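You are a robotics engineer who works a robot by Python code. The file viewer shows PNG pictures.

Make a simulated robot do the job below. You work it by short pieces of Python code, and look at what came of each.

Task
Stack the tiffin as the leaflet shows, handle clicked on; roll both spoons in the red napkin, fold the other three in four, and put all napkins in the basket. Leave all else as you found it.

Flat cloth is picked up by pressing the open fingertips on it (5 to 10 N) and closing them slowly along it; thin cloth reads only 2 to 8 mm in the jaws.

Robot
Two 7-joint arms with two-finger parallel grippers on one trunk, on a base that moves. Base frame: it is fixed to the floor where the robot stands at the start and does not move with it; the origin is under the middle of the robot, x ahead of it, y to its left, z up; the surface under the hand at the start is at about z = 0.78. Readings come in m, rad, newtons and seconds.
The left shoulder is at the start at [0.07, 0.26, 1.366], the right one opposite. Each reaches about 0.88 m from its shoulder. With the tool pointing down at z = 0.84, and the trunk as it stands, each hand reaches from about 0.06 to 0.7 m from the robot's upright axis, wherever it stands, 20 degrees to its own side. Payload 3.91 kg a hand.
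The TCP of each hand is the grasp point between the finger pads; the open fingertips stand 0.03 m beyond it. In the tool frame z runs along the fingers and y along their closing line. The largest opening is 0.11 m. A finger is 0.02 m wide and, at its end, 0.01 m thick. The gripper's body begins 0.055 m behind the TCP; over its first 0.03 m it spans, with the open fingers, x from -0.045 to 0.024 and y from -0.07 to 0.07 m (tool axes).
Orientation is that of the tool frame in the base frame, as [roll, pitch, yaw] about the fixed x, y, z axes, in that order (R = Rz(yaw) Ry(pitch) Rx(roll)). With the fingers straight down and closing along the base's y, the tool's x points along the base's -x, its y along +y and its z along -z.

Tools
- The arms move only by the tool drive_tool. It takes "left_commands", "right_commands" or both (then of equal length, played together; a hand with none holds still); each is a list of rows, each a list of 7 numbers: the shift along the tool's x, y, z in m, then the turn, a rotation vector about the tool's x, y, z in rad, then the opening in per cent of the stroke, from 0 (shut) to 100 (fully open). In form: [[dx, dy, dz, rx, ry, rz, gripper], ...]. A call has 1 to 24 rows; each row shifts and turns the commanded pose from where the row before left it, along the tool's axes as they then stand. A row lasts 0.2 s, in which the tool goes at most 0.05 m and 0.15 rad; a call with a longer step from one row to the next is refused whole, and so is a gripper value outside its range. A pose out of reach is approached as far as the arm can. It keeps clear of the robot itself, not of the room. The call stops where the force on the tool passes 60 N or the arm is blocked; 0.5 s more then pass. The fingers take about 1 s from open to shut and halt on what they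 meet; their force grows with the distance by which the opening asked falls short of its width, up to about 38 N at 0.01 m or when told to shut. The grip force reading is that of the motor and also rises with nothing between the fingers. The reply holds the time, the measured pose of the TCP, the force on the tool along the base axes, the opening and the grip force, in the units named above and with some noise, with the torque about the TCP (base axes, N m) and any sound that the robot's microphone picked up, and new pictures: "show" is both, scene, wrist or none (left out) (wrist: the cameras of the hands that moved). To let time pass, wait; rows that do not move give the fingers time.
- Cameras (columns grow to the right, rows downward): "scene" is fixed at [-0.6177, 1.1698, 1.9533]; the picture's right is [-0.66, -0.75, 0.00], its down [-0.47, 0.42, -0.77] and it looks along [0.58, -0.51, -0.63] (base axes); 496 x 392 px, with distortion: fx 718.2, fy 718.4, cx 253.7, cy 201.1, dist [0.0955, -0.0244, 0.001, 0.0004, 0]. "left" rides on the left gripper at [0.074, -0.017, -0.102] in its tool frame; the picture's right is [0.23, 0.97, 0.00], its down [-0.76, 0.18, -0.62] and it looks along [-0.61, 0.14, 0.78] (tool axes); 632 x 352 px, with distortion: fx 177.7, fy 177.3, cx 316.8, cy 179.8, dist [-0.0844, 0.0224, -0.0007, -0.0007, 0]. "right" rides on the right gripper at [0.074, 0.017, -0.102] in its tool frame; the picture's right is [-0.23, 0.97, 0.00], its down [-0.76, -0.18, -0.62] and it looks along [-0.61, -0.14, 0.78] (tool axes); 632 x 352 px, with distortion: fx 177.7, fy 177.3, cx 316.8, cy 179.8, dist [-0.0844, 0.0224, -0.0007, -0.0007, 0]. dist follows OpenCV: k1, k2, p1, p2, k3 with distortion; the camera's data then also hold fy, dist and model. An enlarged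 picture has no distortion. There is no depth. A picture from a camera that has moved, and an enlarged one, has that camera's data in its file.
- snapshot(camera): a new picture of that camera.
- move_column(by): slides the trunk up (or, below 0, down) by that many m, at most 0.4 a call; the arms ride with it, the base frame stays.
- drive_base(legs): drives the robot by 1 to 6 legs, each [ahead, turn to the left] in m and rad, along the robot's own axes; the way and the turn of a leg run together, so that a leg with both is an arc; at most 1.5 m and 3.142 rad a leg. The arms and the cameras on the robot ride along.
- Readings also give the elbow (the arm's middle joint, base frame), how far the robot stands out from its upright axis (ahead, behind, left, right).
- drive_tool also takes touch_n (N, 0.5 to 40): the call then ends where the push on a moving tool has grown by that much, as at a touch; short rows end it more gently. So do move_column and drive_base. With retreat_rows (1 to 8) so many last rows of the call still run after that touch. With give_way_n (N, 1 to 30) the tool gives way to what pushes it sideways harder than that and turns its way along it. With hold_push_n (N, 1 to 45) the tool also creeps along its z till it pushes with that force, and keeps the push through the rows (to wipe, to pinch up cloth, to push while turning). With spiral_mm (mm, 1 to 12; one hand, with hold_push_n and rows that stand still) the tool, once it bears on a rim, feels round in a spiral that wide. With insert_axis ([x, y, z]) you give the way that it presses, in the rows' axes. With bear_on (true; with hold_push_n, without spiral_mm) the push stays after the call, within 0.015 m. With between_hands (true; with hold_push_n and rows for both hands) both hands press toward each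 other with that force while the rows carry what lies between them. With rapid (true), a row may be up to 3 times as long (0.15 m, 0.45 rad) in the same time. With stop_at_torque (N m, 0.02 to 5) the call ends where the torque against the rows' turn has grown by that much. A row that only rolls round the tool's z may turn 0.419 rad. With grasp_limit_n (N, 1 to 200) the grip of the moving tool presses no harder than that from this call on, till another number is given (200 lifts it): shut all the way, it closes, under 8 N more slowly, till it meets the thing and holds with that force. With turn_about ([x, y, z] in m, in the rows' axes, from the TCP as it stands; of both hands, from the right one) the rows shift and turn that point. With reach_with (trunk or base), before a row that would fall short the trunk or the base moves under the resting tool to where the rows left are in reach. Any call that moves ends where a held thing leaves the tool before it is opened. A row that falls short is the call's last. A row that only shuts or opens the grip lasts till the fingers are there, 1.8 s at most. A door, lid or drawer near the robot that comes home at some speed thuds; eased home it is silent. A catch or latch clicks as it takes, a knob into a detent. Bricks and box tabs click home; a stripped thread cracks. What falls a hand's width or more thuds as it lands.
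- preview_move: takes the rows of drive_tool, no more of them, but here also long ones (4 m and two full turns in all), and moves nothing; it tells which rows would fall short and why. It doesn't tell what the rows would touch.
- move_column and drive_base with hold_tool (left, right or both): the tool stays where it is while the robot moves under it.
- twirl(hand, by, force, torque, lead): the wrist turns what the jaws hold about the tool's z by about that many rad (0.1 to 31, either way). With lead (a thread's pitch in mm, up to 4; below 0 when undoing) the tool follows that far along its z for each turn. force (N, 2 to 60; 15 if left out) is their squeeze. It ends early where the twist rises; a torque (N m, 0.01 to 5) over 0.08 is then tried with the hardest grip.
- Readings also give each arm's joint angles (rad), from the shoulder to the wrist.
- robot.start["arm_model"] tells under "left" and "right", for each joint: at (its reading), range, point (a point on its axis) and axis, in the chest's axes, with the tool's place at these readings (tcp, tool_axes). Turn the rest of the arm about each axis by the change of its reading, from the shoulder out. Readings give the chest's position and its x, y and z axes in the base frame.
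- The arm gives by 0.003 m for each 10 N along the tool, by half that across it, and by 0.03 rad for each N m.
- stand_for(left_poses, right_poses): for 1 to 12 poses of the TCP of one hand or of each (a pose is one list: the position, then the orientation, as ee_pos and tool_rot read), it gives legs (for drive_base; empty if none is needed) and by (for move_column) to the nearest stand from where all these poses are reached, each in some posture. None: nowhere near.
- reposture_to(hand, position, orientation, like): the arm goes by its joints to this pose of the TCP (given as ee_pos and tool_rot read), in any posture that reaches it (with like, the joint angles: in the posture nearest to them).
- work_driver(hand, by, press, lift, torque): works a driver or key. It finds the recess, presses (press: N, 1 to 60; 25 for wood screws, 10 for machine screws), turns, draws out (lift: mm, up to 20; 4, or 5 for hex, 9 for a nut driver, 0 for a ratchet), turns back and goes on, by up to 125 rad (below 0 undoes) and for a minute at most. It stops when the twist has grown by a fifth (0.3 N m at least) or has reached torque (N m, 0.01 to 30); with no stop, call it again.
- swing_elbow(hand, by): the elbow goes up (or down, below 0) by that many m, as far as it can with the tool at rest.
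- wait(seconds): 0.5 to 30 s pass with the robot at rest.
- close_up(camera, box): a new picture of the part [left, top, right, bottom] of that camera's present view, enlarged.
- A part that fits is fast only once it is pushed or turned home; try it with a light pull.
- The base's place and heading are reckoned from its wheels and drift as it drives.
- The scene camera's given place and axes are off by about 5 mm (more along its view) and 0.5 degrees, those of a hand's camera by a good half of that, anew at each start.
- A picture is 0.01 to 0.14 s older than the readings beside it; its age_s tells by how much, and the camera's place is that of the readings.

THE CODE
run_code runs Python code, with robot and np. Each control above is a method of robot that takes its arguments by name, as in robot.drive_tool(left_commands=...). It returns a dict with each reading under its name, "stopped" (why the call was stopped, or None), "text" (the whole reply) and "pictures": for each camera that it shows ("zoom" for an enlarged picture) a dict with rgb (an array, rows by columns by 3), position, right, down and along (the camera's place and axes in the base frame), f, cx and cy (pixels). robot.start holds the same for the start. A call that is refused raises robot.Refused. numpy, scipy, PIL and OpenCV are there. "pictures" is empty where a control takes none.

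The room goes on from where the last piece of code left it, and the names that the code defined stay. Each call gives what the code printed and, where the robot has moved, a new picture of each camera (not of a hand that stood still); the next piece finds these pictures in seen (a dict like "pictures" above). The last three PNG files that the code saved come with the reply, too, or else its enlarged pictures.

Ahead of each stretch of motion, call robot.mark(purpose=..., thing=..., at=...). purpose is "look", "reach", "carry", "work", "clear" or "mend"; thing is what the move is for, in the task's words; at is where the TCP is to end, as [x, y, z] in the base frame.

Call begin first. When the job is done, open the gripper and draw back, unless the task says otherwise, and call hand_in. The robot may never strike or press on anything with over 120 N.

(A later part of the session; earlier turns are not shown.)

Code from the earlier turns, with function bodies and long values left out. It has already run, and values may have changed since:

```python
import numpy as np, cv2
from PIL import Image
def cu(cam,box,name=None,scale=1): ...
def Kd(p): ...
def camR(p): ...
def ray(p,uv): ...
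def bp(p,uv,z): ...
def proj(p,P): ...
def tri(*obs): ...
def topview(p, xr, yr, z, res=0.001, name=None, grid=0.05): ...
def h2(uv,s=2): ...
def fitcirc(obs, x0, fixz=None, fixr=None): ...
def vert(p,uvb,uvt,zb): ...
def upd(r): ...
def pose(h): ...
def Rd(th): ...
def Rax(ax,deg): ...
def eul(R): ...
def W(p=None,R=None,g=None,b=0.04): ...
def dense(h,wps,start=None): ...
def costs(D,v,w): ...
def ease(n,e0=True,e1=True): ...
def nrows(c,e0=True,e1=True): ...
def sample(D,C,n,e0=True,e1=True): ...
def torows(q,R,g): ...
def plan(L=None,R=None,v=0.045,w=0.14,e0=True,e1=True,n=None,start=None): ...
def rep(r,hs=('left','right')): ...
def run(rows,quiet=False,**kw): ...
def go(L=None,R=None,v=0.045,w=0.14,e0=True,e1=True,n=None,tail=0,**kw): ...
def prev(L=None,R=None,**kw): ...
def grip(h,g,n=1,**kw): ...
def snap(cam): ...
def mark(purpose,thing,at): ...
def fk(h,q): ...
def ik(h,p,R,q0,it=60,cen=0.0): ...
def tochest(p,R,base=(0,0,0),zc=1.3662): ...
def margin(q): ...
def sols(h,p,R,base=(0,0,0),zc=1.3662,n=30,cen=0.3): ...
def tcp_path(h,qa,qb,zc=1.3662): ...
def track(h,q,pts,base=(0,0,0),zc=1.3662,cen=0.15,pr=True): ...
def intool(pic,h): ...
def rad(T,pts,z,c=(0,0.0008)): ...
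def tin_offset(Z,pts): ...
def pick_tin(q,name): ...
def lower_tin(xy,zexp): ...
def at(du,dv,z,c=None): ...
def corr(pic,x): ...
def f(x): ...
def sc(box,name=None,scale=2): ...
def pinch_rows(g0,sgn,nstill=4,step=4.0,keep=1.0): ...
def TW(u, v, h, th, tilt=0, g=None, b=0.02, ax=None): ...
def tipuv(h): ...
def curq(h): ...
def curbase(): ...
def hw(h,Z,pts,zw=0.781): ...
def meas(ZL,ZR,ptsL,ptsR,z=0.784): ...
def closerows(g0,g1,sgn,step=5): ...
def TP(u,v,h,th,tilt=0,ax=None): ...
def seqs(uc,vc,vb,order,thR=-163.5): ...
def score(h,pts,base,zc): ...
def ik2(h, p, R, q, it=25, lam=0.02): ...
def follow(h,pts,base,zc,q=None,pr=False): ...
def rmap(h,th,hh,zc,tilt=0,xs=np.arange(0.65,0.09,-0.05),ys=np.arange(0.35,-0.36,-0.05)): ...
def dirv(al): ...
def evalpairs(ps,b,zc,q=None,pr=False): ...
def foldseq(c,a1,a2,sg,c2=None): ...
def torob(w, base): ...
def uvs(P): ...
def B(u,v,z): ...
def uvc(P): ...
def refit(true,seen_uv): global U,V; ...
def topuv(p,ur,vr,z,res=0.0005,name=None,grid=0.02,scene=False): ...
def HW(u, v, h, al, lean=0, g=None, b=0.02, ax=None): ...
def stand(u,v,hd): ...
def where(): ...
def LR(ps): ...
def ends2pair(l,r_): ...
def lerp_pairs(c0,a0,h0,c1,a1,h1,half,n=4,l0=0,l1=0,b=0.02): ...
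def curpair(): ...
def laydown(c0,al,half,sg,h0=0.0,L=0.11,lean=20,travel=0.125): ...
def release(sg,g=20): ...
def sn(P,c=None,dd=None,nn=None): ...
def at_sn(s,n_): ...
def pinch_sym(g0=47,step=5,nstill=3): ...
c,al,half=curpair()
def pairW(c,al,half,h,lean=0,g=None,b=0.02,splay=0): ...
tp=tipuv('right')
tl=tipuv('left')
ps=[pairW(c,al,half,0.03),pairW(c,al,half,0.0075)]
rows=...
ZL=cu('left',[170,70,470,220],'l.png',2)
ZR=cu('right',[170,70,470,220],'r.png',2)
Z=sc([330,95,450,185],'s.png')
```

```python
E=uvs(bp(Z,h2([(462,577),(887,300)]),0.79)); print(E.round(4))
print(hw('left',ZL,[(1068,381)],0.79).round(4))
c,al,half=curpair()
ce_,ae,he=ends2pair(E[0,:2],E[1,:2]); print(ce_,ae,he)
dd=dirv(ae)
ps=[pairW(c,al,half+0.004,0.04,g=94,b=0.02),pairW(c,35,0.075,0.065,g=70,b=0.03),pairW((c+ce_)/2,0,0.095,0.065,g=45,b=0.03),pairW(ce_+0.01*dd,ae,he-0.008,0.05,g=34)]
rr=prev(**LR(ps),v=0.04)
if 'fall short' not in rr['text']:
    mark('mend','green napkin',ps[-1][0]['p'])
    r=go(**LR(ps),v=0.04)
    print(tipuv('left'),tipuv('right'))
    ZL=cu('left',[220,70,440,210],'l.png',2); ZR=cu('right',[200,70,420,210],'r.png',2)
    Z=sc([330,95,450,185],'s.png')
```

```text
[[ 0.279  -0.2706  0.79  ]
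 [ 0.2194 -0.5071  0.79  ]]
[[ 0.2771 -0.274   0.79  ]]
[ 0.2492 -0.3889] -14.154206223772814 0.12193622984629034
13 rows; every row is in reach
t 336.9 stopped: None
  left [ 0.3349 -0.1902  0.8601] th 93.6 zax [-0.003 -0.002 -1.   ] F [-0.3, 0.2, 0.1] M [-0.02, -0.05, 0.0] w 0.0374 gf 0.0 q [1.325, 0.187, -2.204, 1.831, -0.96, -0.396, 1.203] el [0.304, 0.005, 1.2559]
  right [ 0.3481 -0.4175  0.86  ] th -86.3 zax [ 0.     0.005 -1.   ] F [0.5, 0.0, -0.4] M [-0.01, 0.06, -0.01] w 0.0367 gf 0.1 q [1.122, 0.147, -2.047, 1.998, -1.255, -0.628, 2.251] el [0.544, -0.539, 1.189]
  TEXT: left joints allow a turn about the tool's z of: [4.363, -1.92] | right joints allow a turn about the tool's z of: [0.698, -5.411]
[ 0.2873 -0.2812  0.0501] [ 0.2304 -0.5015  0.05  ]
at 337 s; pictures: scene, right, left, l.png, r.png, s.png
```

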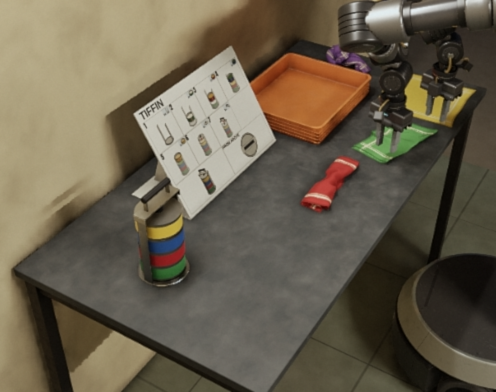

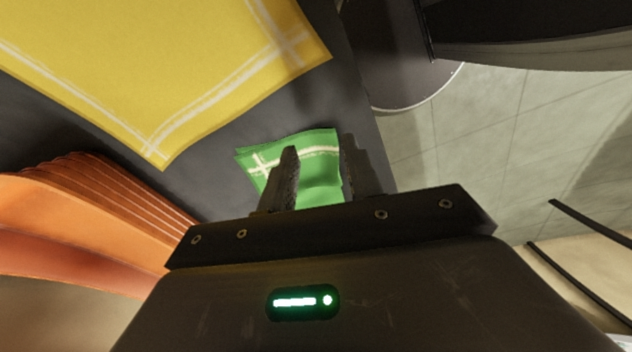

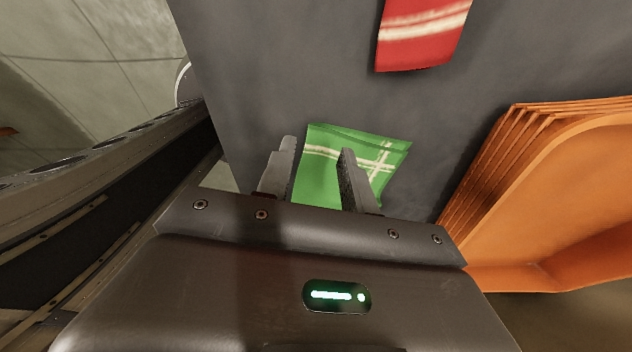

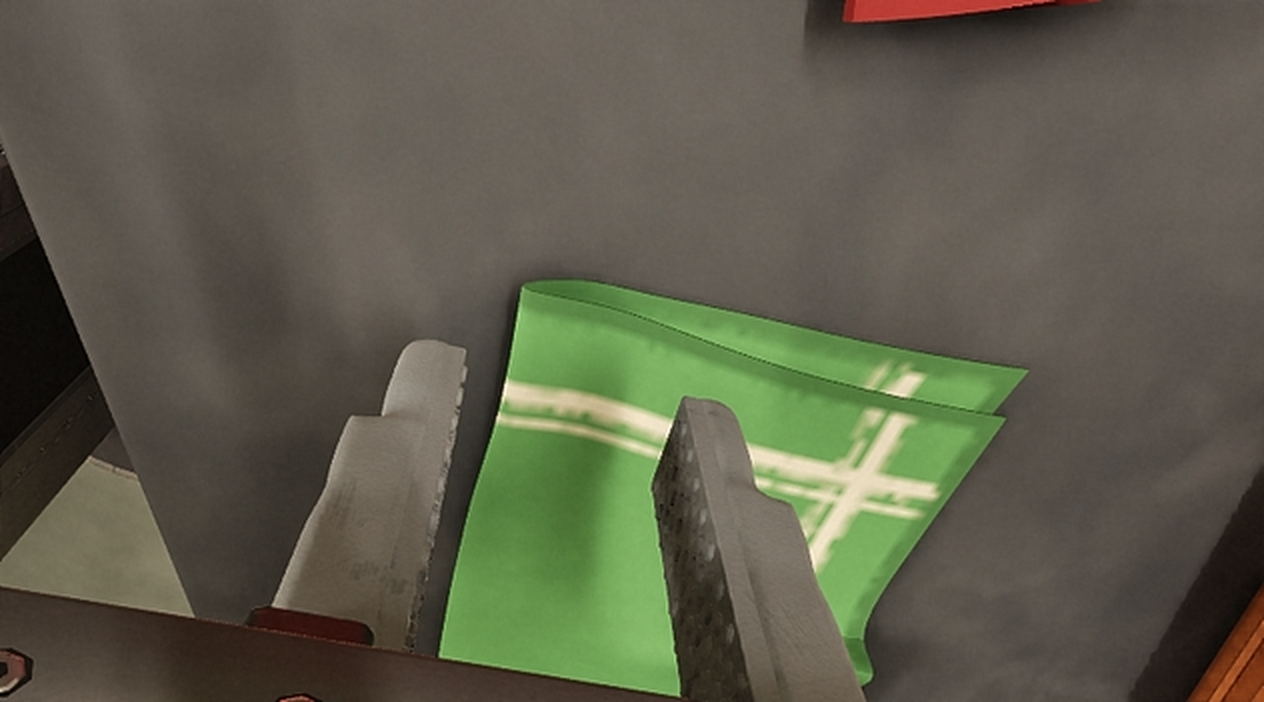

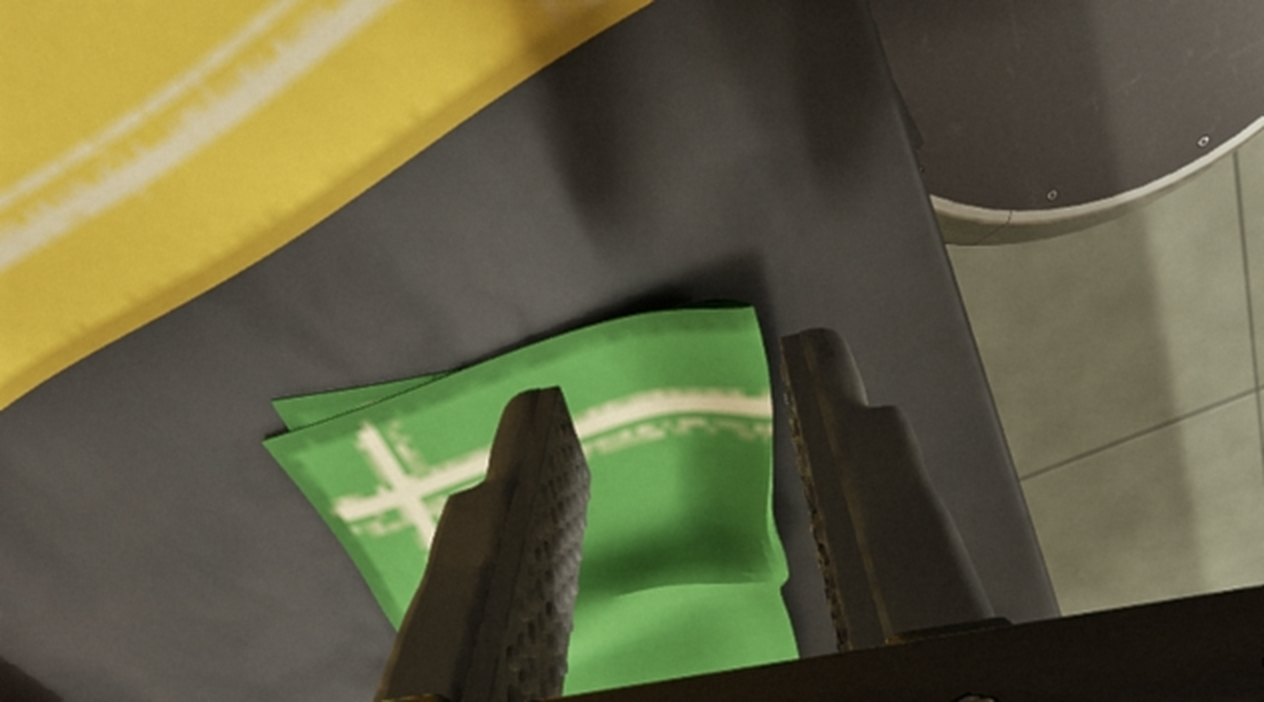

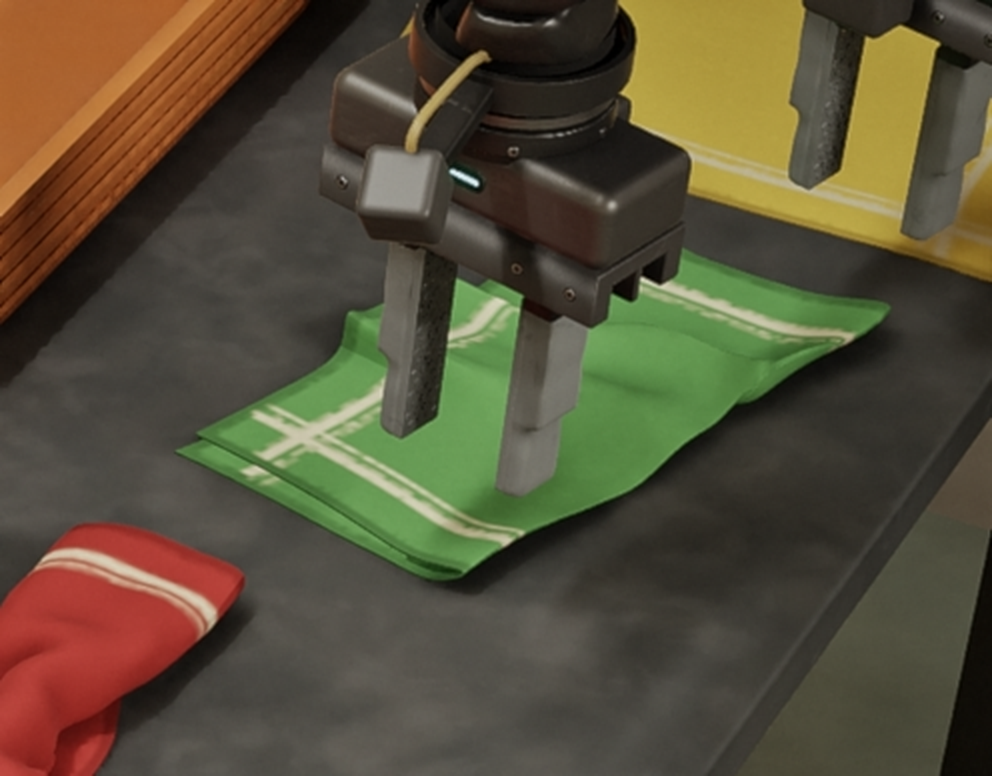

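```python
for z in (0.784,0.790,0.796):
    print(z,'L',hw('left',ZL,[(522,287),(500,410)],z).round(4).tolist(),'S',uvs(bp(Z,h2([(463,575),(523,535)]),z)).round(4).tolist())
    print(z,'R',hw('right',ZR,[(753,307),(772,405)],z).round(4).tolist(),'S',uvs(bp(Z,h2([(889,305),(850,341)]),z)).round(4).tolist())
```

```text
0.784 L [[0.2781, -0.2739, 0.784], [0.2715, -0.3037, 0.784]] S [[0.282, -0.28, 0.784], [0.2742, -0.3122, 0.784]]
0.784 R [[0.2162, -0.495, 0.784], [0.2218, -0.4709, 0.784]] S [[0.2201, -0.5137, 0.784], [0.2235, -0.4842, 0.784]]
0.79 L [[0.2785, -0.2717, 0.79], [0.2721, -0.3005, 0.79]] S [[0.2792, -0.2719, 0.79], [0.2714, -0.304, 0.79]]
0.79 R [[0.2156, -0.4975, 0.79], [0.221, -0.4742, 0.79]] S [[0.2176, -0.5044, 0.79], [0.221, -0.475, 0.79]]
0.796 L [[0.2789, -0.2694, 0.796], [0.2727, -0.2972, 0.796]] S [[0.2764, -0.2638, 0.796], [0.2687, -0.2957, 0.796]]
0.796 R [[0.215, -0.5, 0.796], [0.2203, -0.4775, 0.796]] S [[0.2152, -0.4951, 0.796], [0.2185, -0.4659, 0.796]]
at 337 s; pictures: none, as the robot has not moved
```

```python
dd=dirv(-14)
c,al,half=ends2pair(np.array([0.2761,-0.2824])+0.009*dd,np.array([0.2177,-0.488])+0.009*dd); print(c,al,half)
ps=[pairW(c,al,half,0.025,g=29,b=0.005),pairW(c,al,half,0.003,g=29)]
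mark('mend','green napkin',ps[-1][0]['p'])
go(**LR(ps),v=0.018,quiet=True)
r=run({'left':pinch_rows(29,+1,nstill=2,step=5),'right':pinch_rows(29,-1,nstill=2,step=5)},hold_push_n=4)
print(tipuv('left'),tipuv('right'))
ZL=cu('left',[250,100,410,200],'l.png',2); ZR=cu('right',[230,100,390,200],'r.png',2)
Z=sc([330,95,450,185],'s.png')
```

```text
[ 0.2556 -0.3874] -15.857022018028248 0.10686664587232071
t 340.9 stopped: None
  left [ 0.3481 -0.1942  0.8119] th 91.7 zax [ 0.005  0.004 -1.   ] F [-0.7, 0.8, 2.7] M [-0.05, -0.03, 0.0] w 0.0022 gf 19.4 q [1.199, 0.168, -2.171, 1.637, -0.927, -0.412, 1.019] el [0.294, -0.008, 1.213]
  right [ 0.3558 -0.4078  0.8119] th -87.9 zax [-0.002  0.002 -1.   ] F [-0.6, -1.0, 6.1] M [0.04, -0.02, 0.0] w 0.0022 gf 38.1 q [1.035, 0.159, -2.053, 1.805, -1.129, -0.641, 2.051] el [0.531, -0.55, 1.162]
  TEXT: left joints allow a turn about the tool's z of: [4.189, -2.269] | right joints allow a turn about the tool's z of: [1.047, -5.236]
[ 0.2989 -0.289   0.0019] [ 0.2406 -0.4947  0.0019]
at 341 s; pictures: scene, right, left, l.png, r.png, s.png
```

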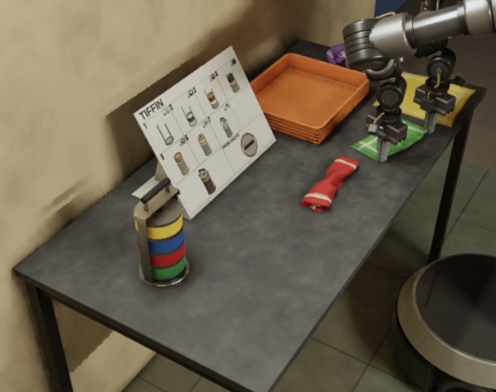

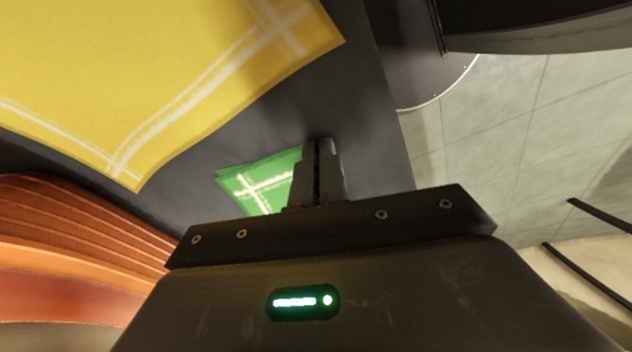

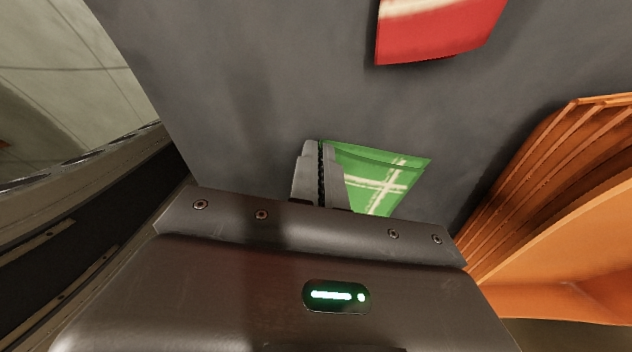

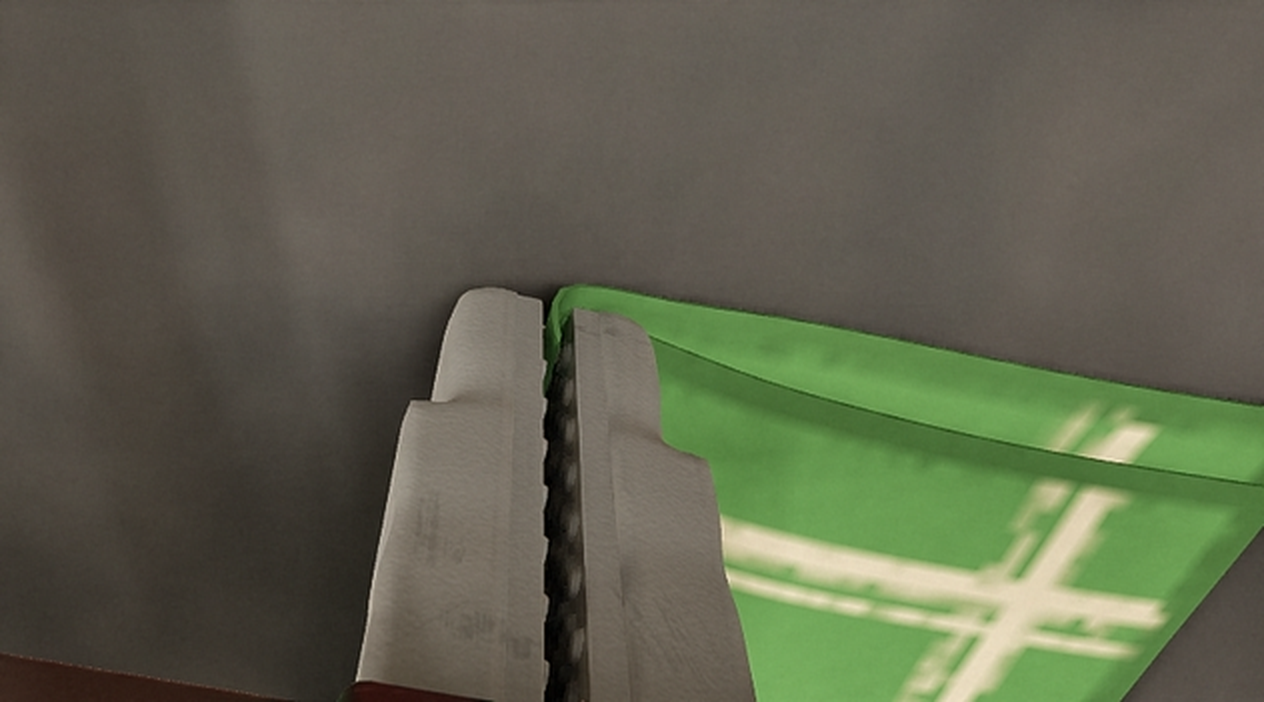

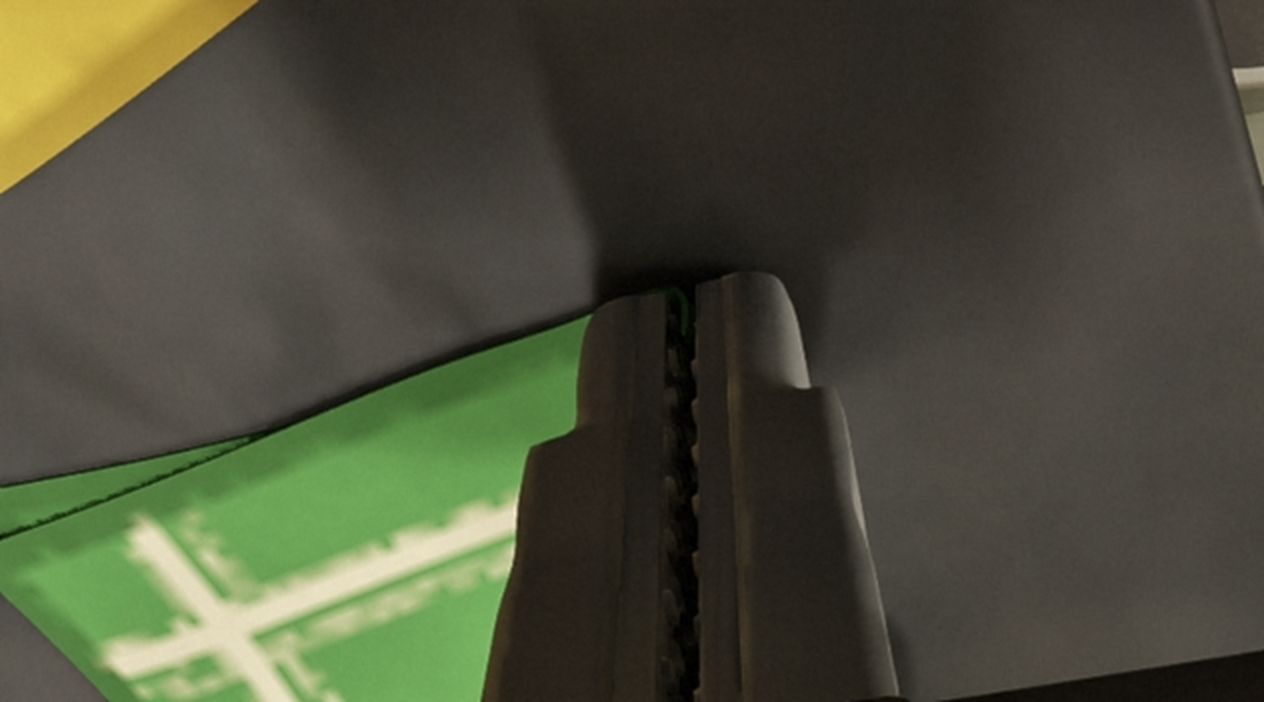

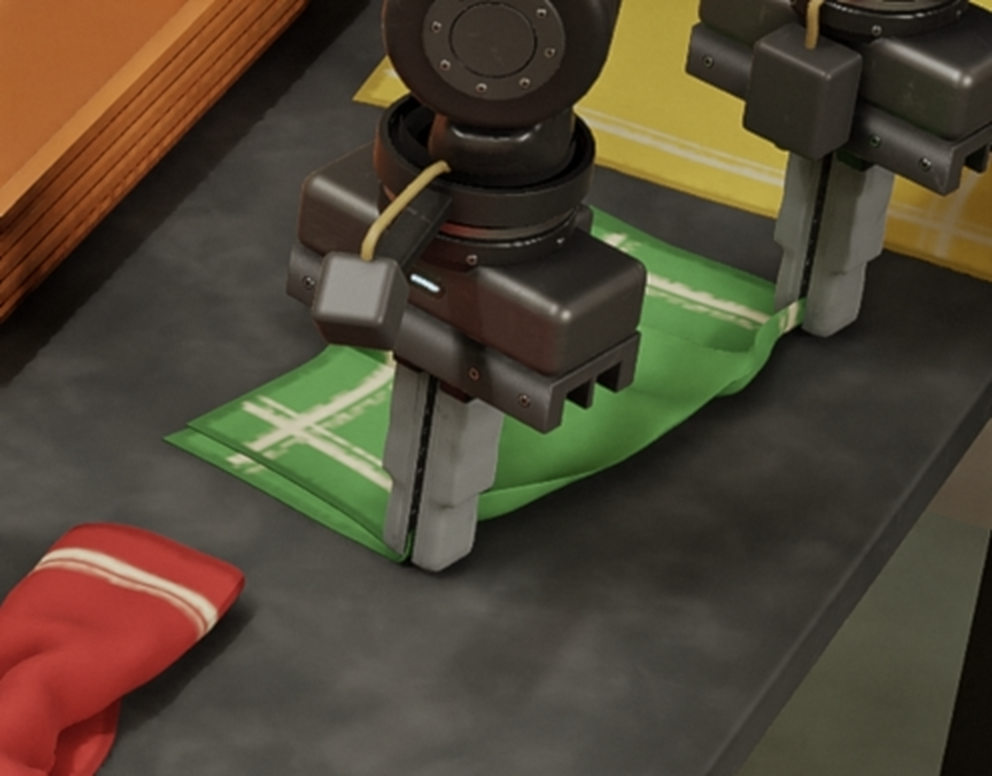

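```python
c,al,half=curpair(); print(c,al,half)
a2=-25; d=dirv(a2); c2=np.array([0.298,-0.39]); c0=c2-0.062*d; HF=0.1145
up=[pairW(c,al,half,0.03),pairW(c+0.01*dirv(al),al,0.111,0.08),pairW(c+0.005*dirv(al),al-3,HF,0.125,b=0.01),pairW(c0,a2,HF,0.125)]
ld=laydown(c0,a2,HF,+1,lean=15)
rr=prev(**LR(up+ld+[pairW(c0+0.16*d,a2,HF,0.012,8)]),v=0.04)
if 'fall short' not in rr['text']:
    mark('mend','green napkin',up[-1][0]['p'])
    r=go(**LR(up),v=0.025)
    ZL=cu('left',[200,80,440,215],'l.png',2); ZR=cu('right',[200,80,440,215],'r.png',2)
    Z=sc([340,75,470,175],'s.png')
```

```text
[ 0.2698 -0.3918] -15.815967093034102 0.10689886885752323
12 rows; every row is in reach
t 343.2 stopped: None
  left [ 0.3318 -0.1688  0.934 ] th 83.1 zax [ 0.    -0.002 -1.   ] F [0.0, 0.5, 0.1] M [-0.07, -0.01, 0.02] w 0.0022 gf 19.3 q [1.442, 0.284, -2.089, 2.026, -1.112, -0.347, 1.115] el [0.294, 0.039, 1.304]
  right [ 0.3025 -0.3954  0.9337] th -97.4 zax [ 0.002 -0.    -1.   ] F [0.3, -0.1, -0.4] M [0.02, 0.05, 0.02] w 0.0018 gf 37.9 q [1.351, -0.119, -2.126, 2.199, -1.262, -0.483, 2.892] el [0.523, -0.439, 1.27]
  TEXT: left joints allow a turn about the tool's z of: [4.189, -1.92] | right joints allow a turn about the tool's z of: [0.0, -5.934]
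at 345 s; pictures: scene, right, left, l.png, r.png, s.png
```

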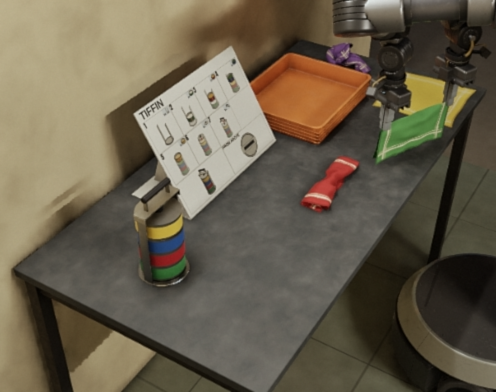

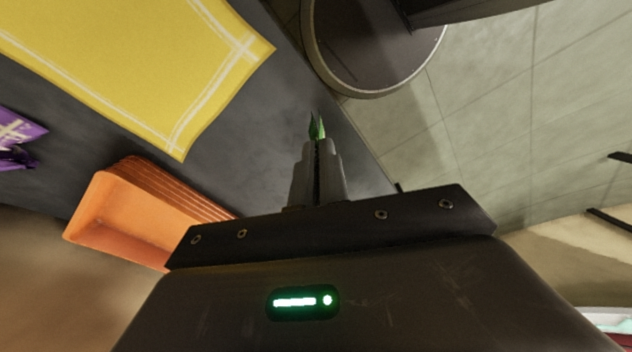

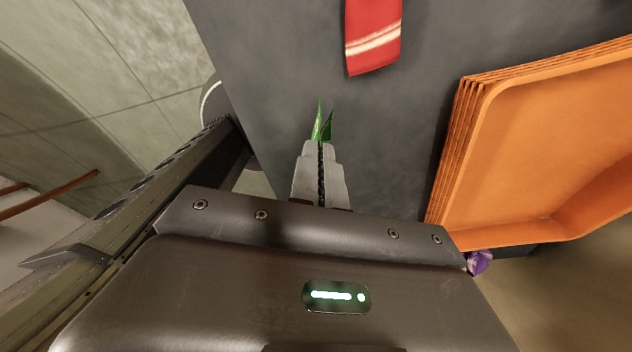

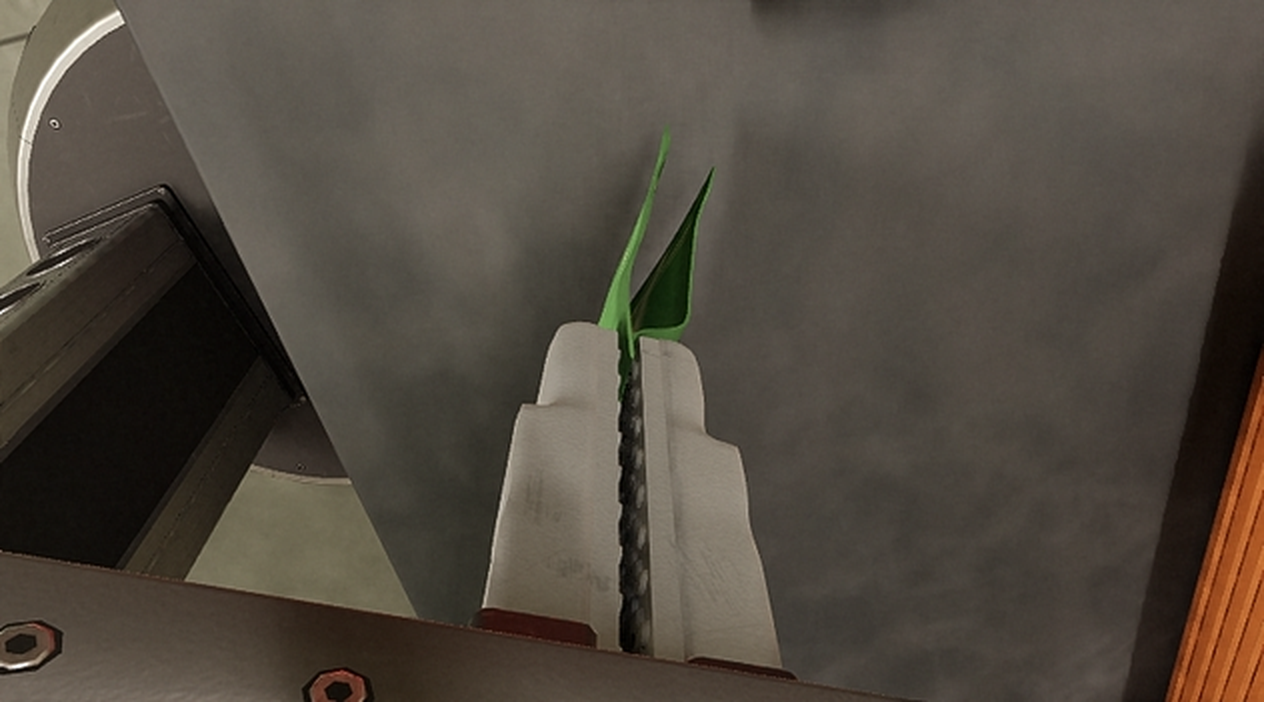

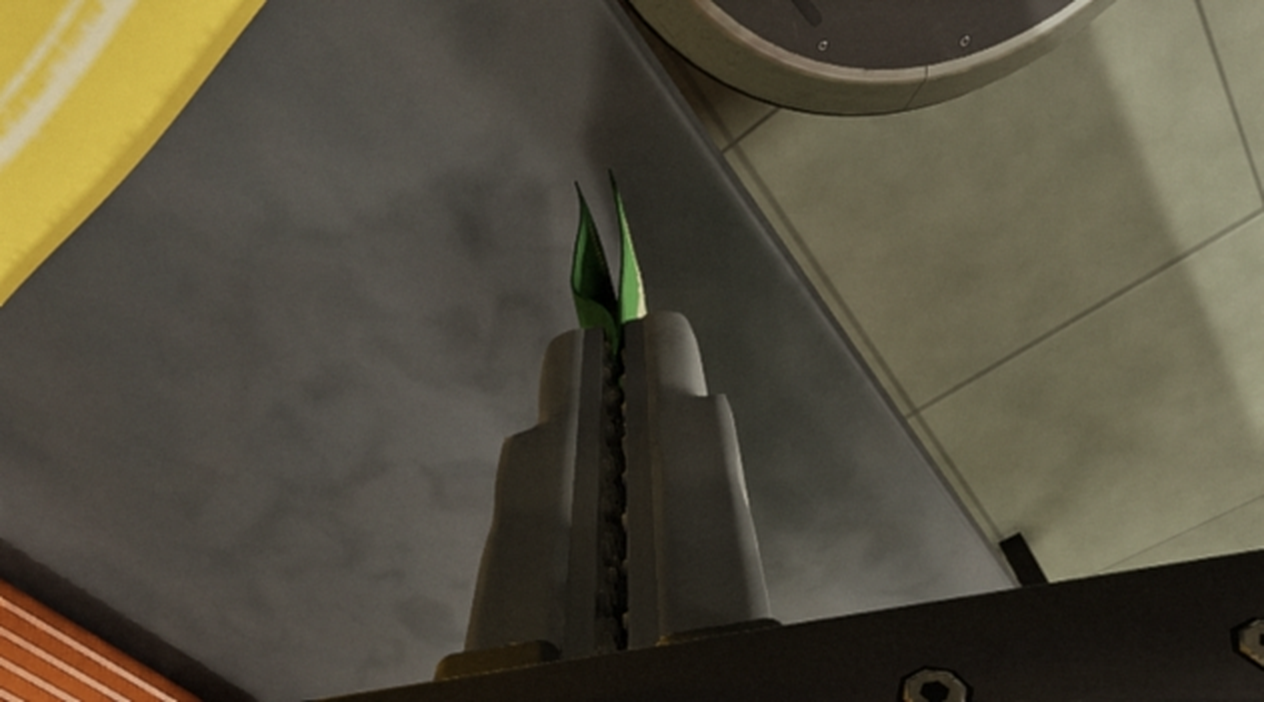

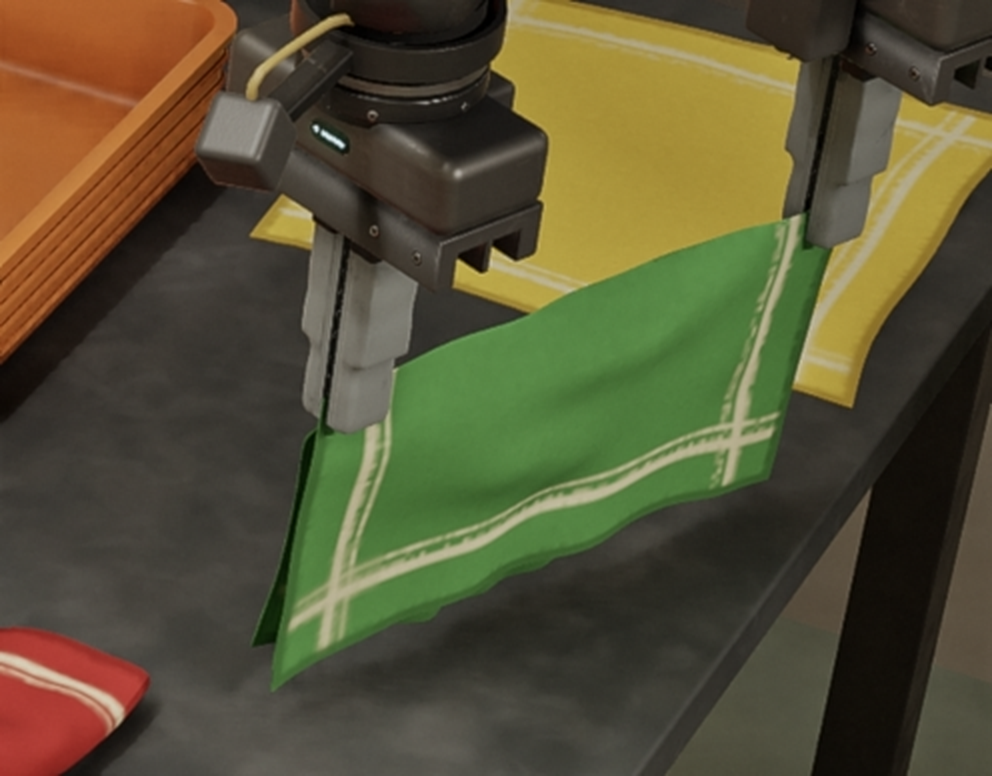

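```python
print(where())
print(a2,d,c2,c0,HF)
```

```text
[-0.063 -0.451  8.44   1.367]
-25 [ 0.9063 -0.4226] [ 0.298 -0.39 ] [ 0.2418 -0.3638] 0.1145
at 345 s; pictures: none, as the robot has not moved
```

```python
Z=sc([240,60,480,260],'s.png')
l=snap('left'); r_=snap('right')
Image.fromarray(np.vstack([l['rgb'],r_['rgb']])).resize((1264,1408),Image.LANCZOS).save('h.png')
print(tipuv('left'),tipuv('right'),curpair())
```

```text
[ 0.291  -0.2599  0.124 ] [ 0.1938 -0.4666  0.1237] (array([ 0.2424, -0.3633]), np.float64(-25.18133264043722), np.float64(0.11421328100393828))
at 345 s; pictures: s.png, h.png
```

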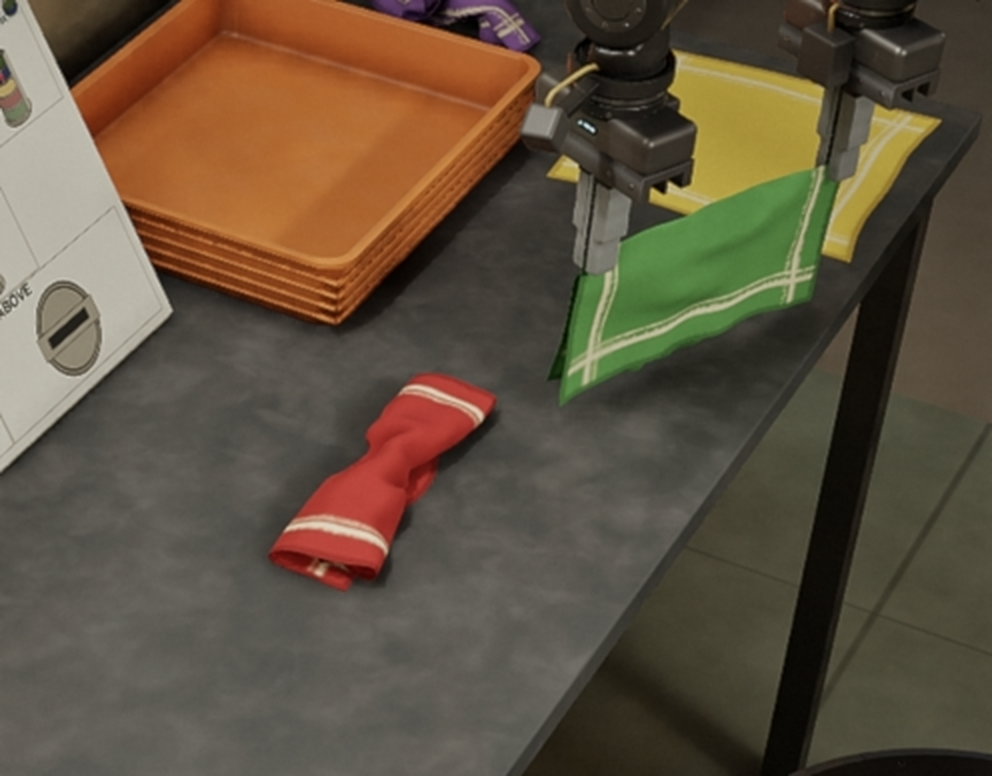

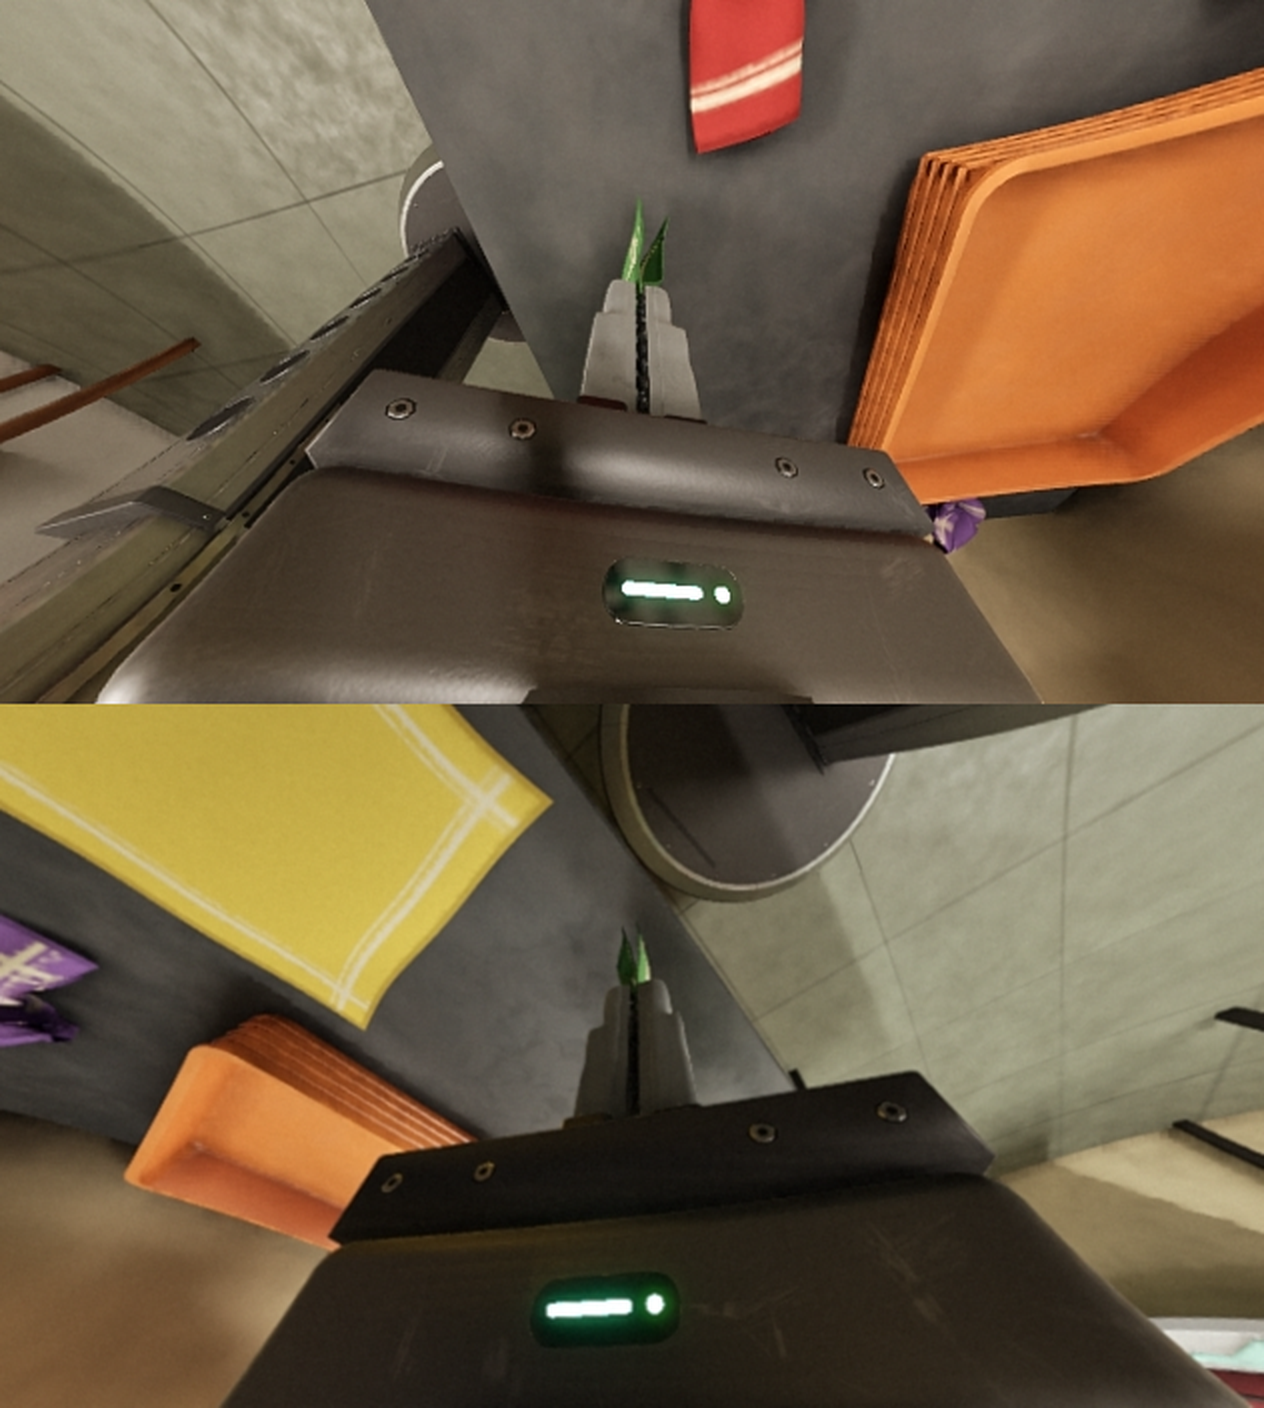

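```python
HF=0.1155
ld=laydown(c0,a2,HF,+1,lean=15)
mark('work','green napkin',ld[-1][0]['p'])
r=go(**LR(ld),v=0.03)
r=run(release(+1))
Z=sc([260,80,440,220],'s.png')
l=snap('left'); r_=snap('right')
Image.fromarray(np.vstack([l['rgb'],r_['rgb']])).resize((1264,1408),Image.LANCZOS).save('h.png')
print(tipuv('left'),tipuv('right'))
```

```text
t 347.0 stopped: None
  left [ 0.462  -0.1849  0.824 ] th 82.7 zax [-0.257  0.031 -0.966] F [-0.4, 0.0, 0.0] M [-0.07, -0.05, 0.02] w 0.0022 gf 19.8 q [1.204, -0.188, -2.203, 0.771, -1.155, 0.241, 0.489] el [0.345, -0.132, 1.218]
  right [ 0.4343 -0.4147  0.8249] th -97.0 zax [-0.259  0.032 -0.965] F [0.1, 0.1, -0.4] M [0.04, -0.01, -0.02] w 0.0018 gf 37.9 q [1.215, 0.318, -2.143, 1.667, -0.827, -0.147, 1.873] el [0.576, -0.595, 1.223]
  TEXT: left joints allow a turn about the tool's z of: [3.665, -2.967] | right joints allow a turn about the tool's z of: [1.222, -5.061]
t 348.3 stopped: None
  left [ 0.4764 -0.1866  0.826 ] th 82.7 zax [-0.259  0.031 -0.965] F [-0.4, 0.4, 0.0] M [-0.05, -0.04, 0.01] w 0.022 gf 0.0 q [1.192, -0.253, -2.258, 0.63, -1.159, 0.33, 0.435] el [0.347, -0.156, 1.215]
  right [ 0.4485 -0.4164  0.8268] th -96.9 zax [-0.259  0.031 -0.965] F [0.0, -0.1, -0.3] M [0.0, 0.01, -0.01] w 0.0216 gf 0.1 q [1.227, 0.33, -2.142, 1.642, -0.831, -0.117, 1.843] el [0.579, -0.599, 1.227]
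  TEXT: left joints allow a turn about the tool's z of: [3.665, -2.967] | right joints allow a turn about the tool's z of: [1.222, -5.061]
[ 0.4161 -0.3178  0.017 ] [ 0.3192 -0.528   0.0178]
at 348 s; pictures: scene, right, left, s.png, h.png
```

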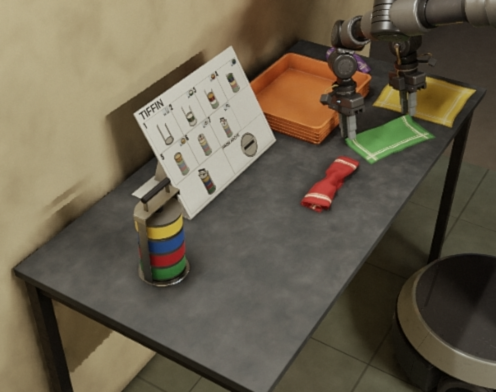

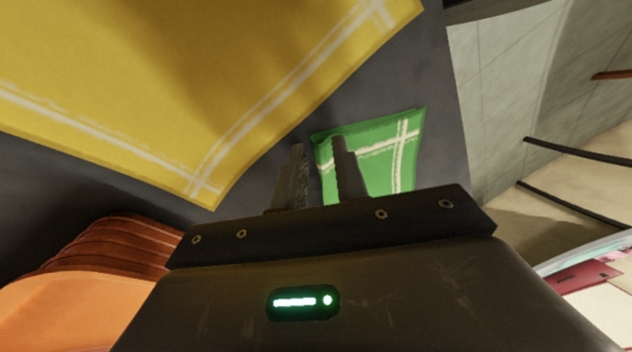

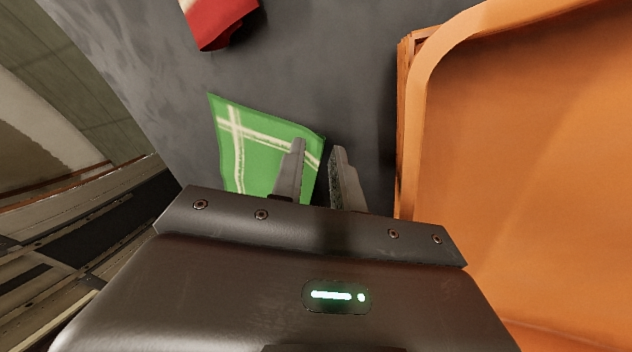

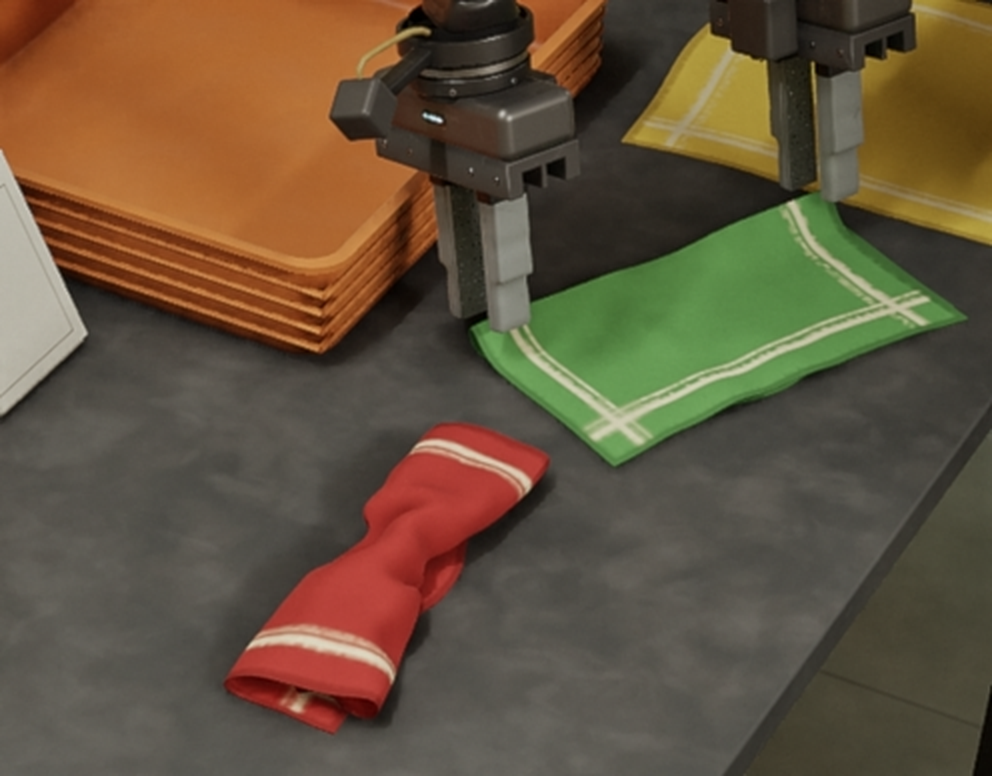

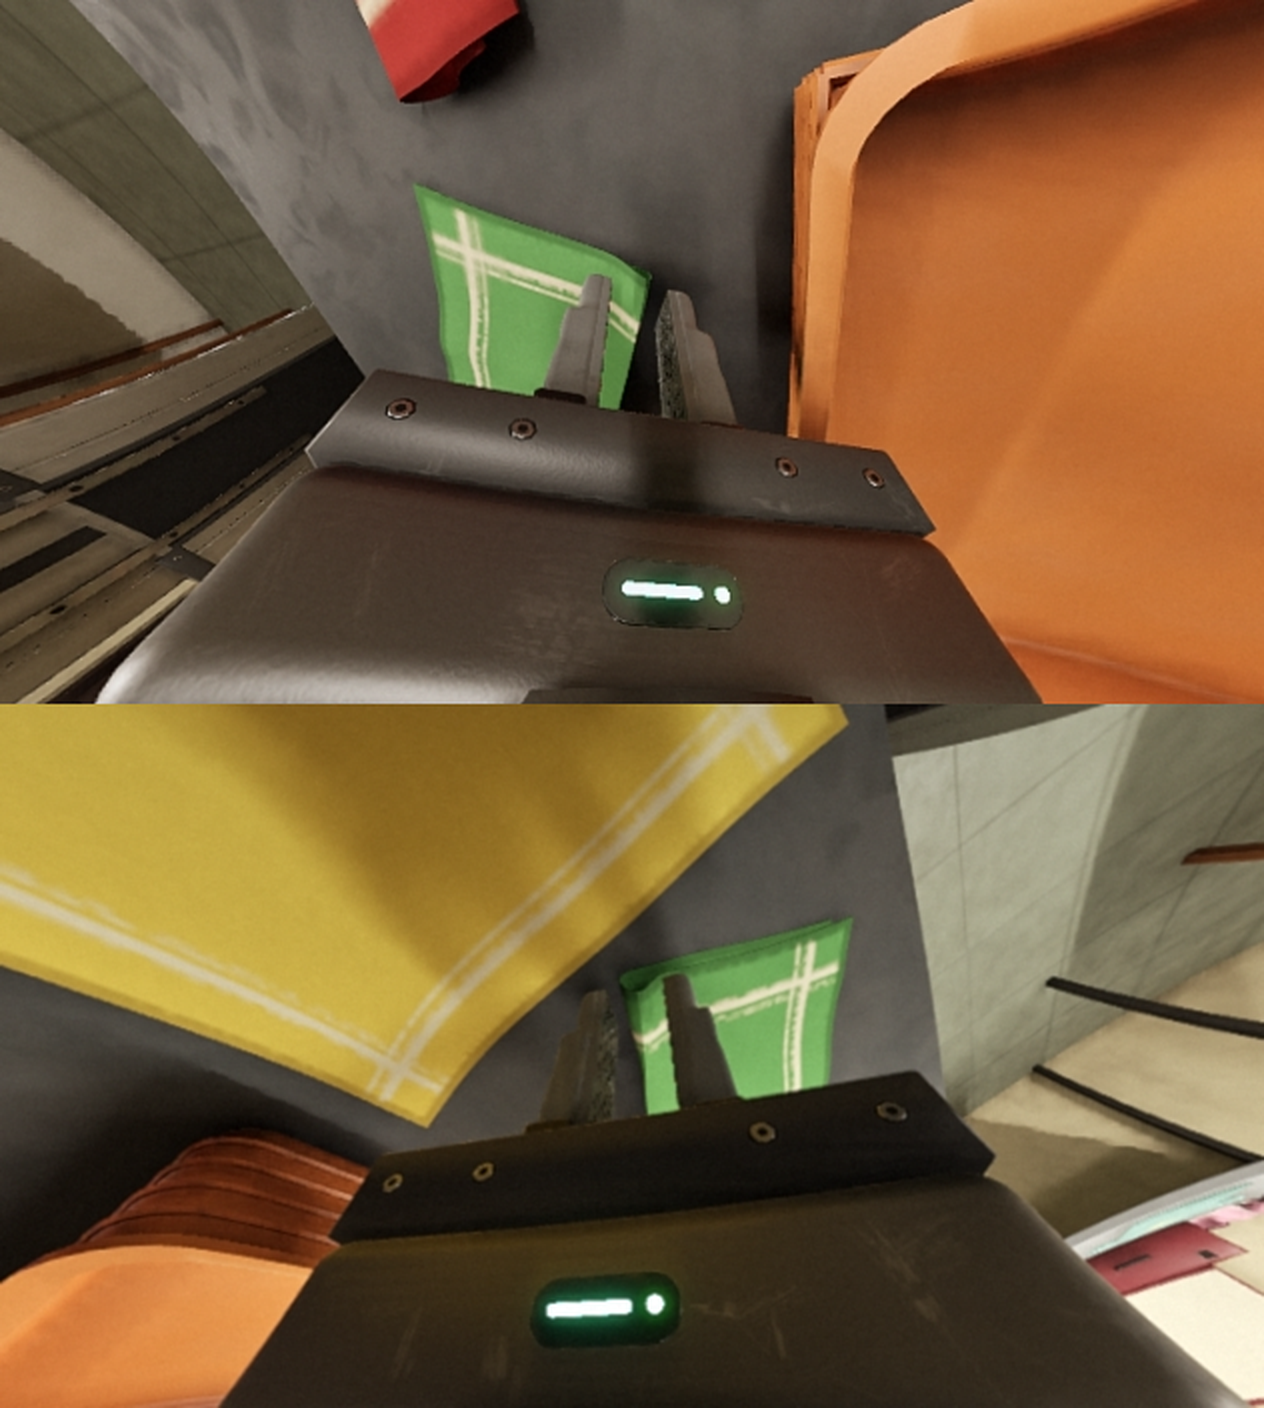

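```python
Z=sc([350,115,436,175],'s.png')
Zl=cu('left',[180,60,400,200],'l.png',2)
Zr=cu('right',[260,80,460,210],'r.png',2)
print(Z['rgb'].shape,Zl['rgb'].shape)
```

```text
(388, 496, 3) (351, 632, 3)
at 348 s; pictures: s.png, l.png, r.png
```

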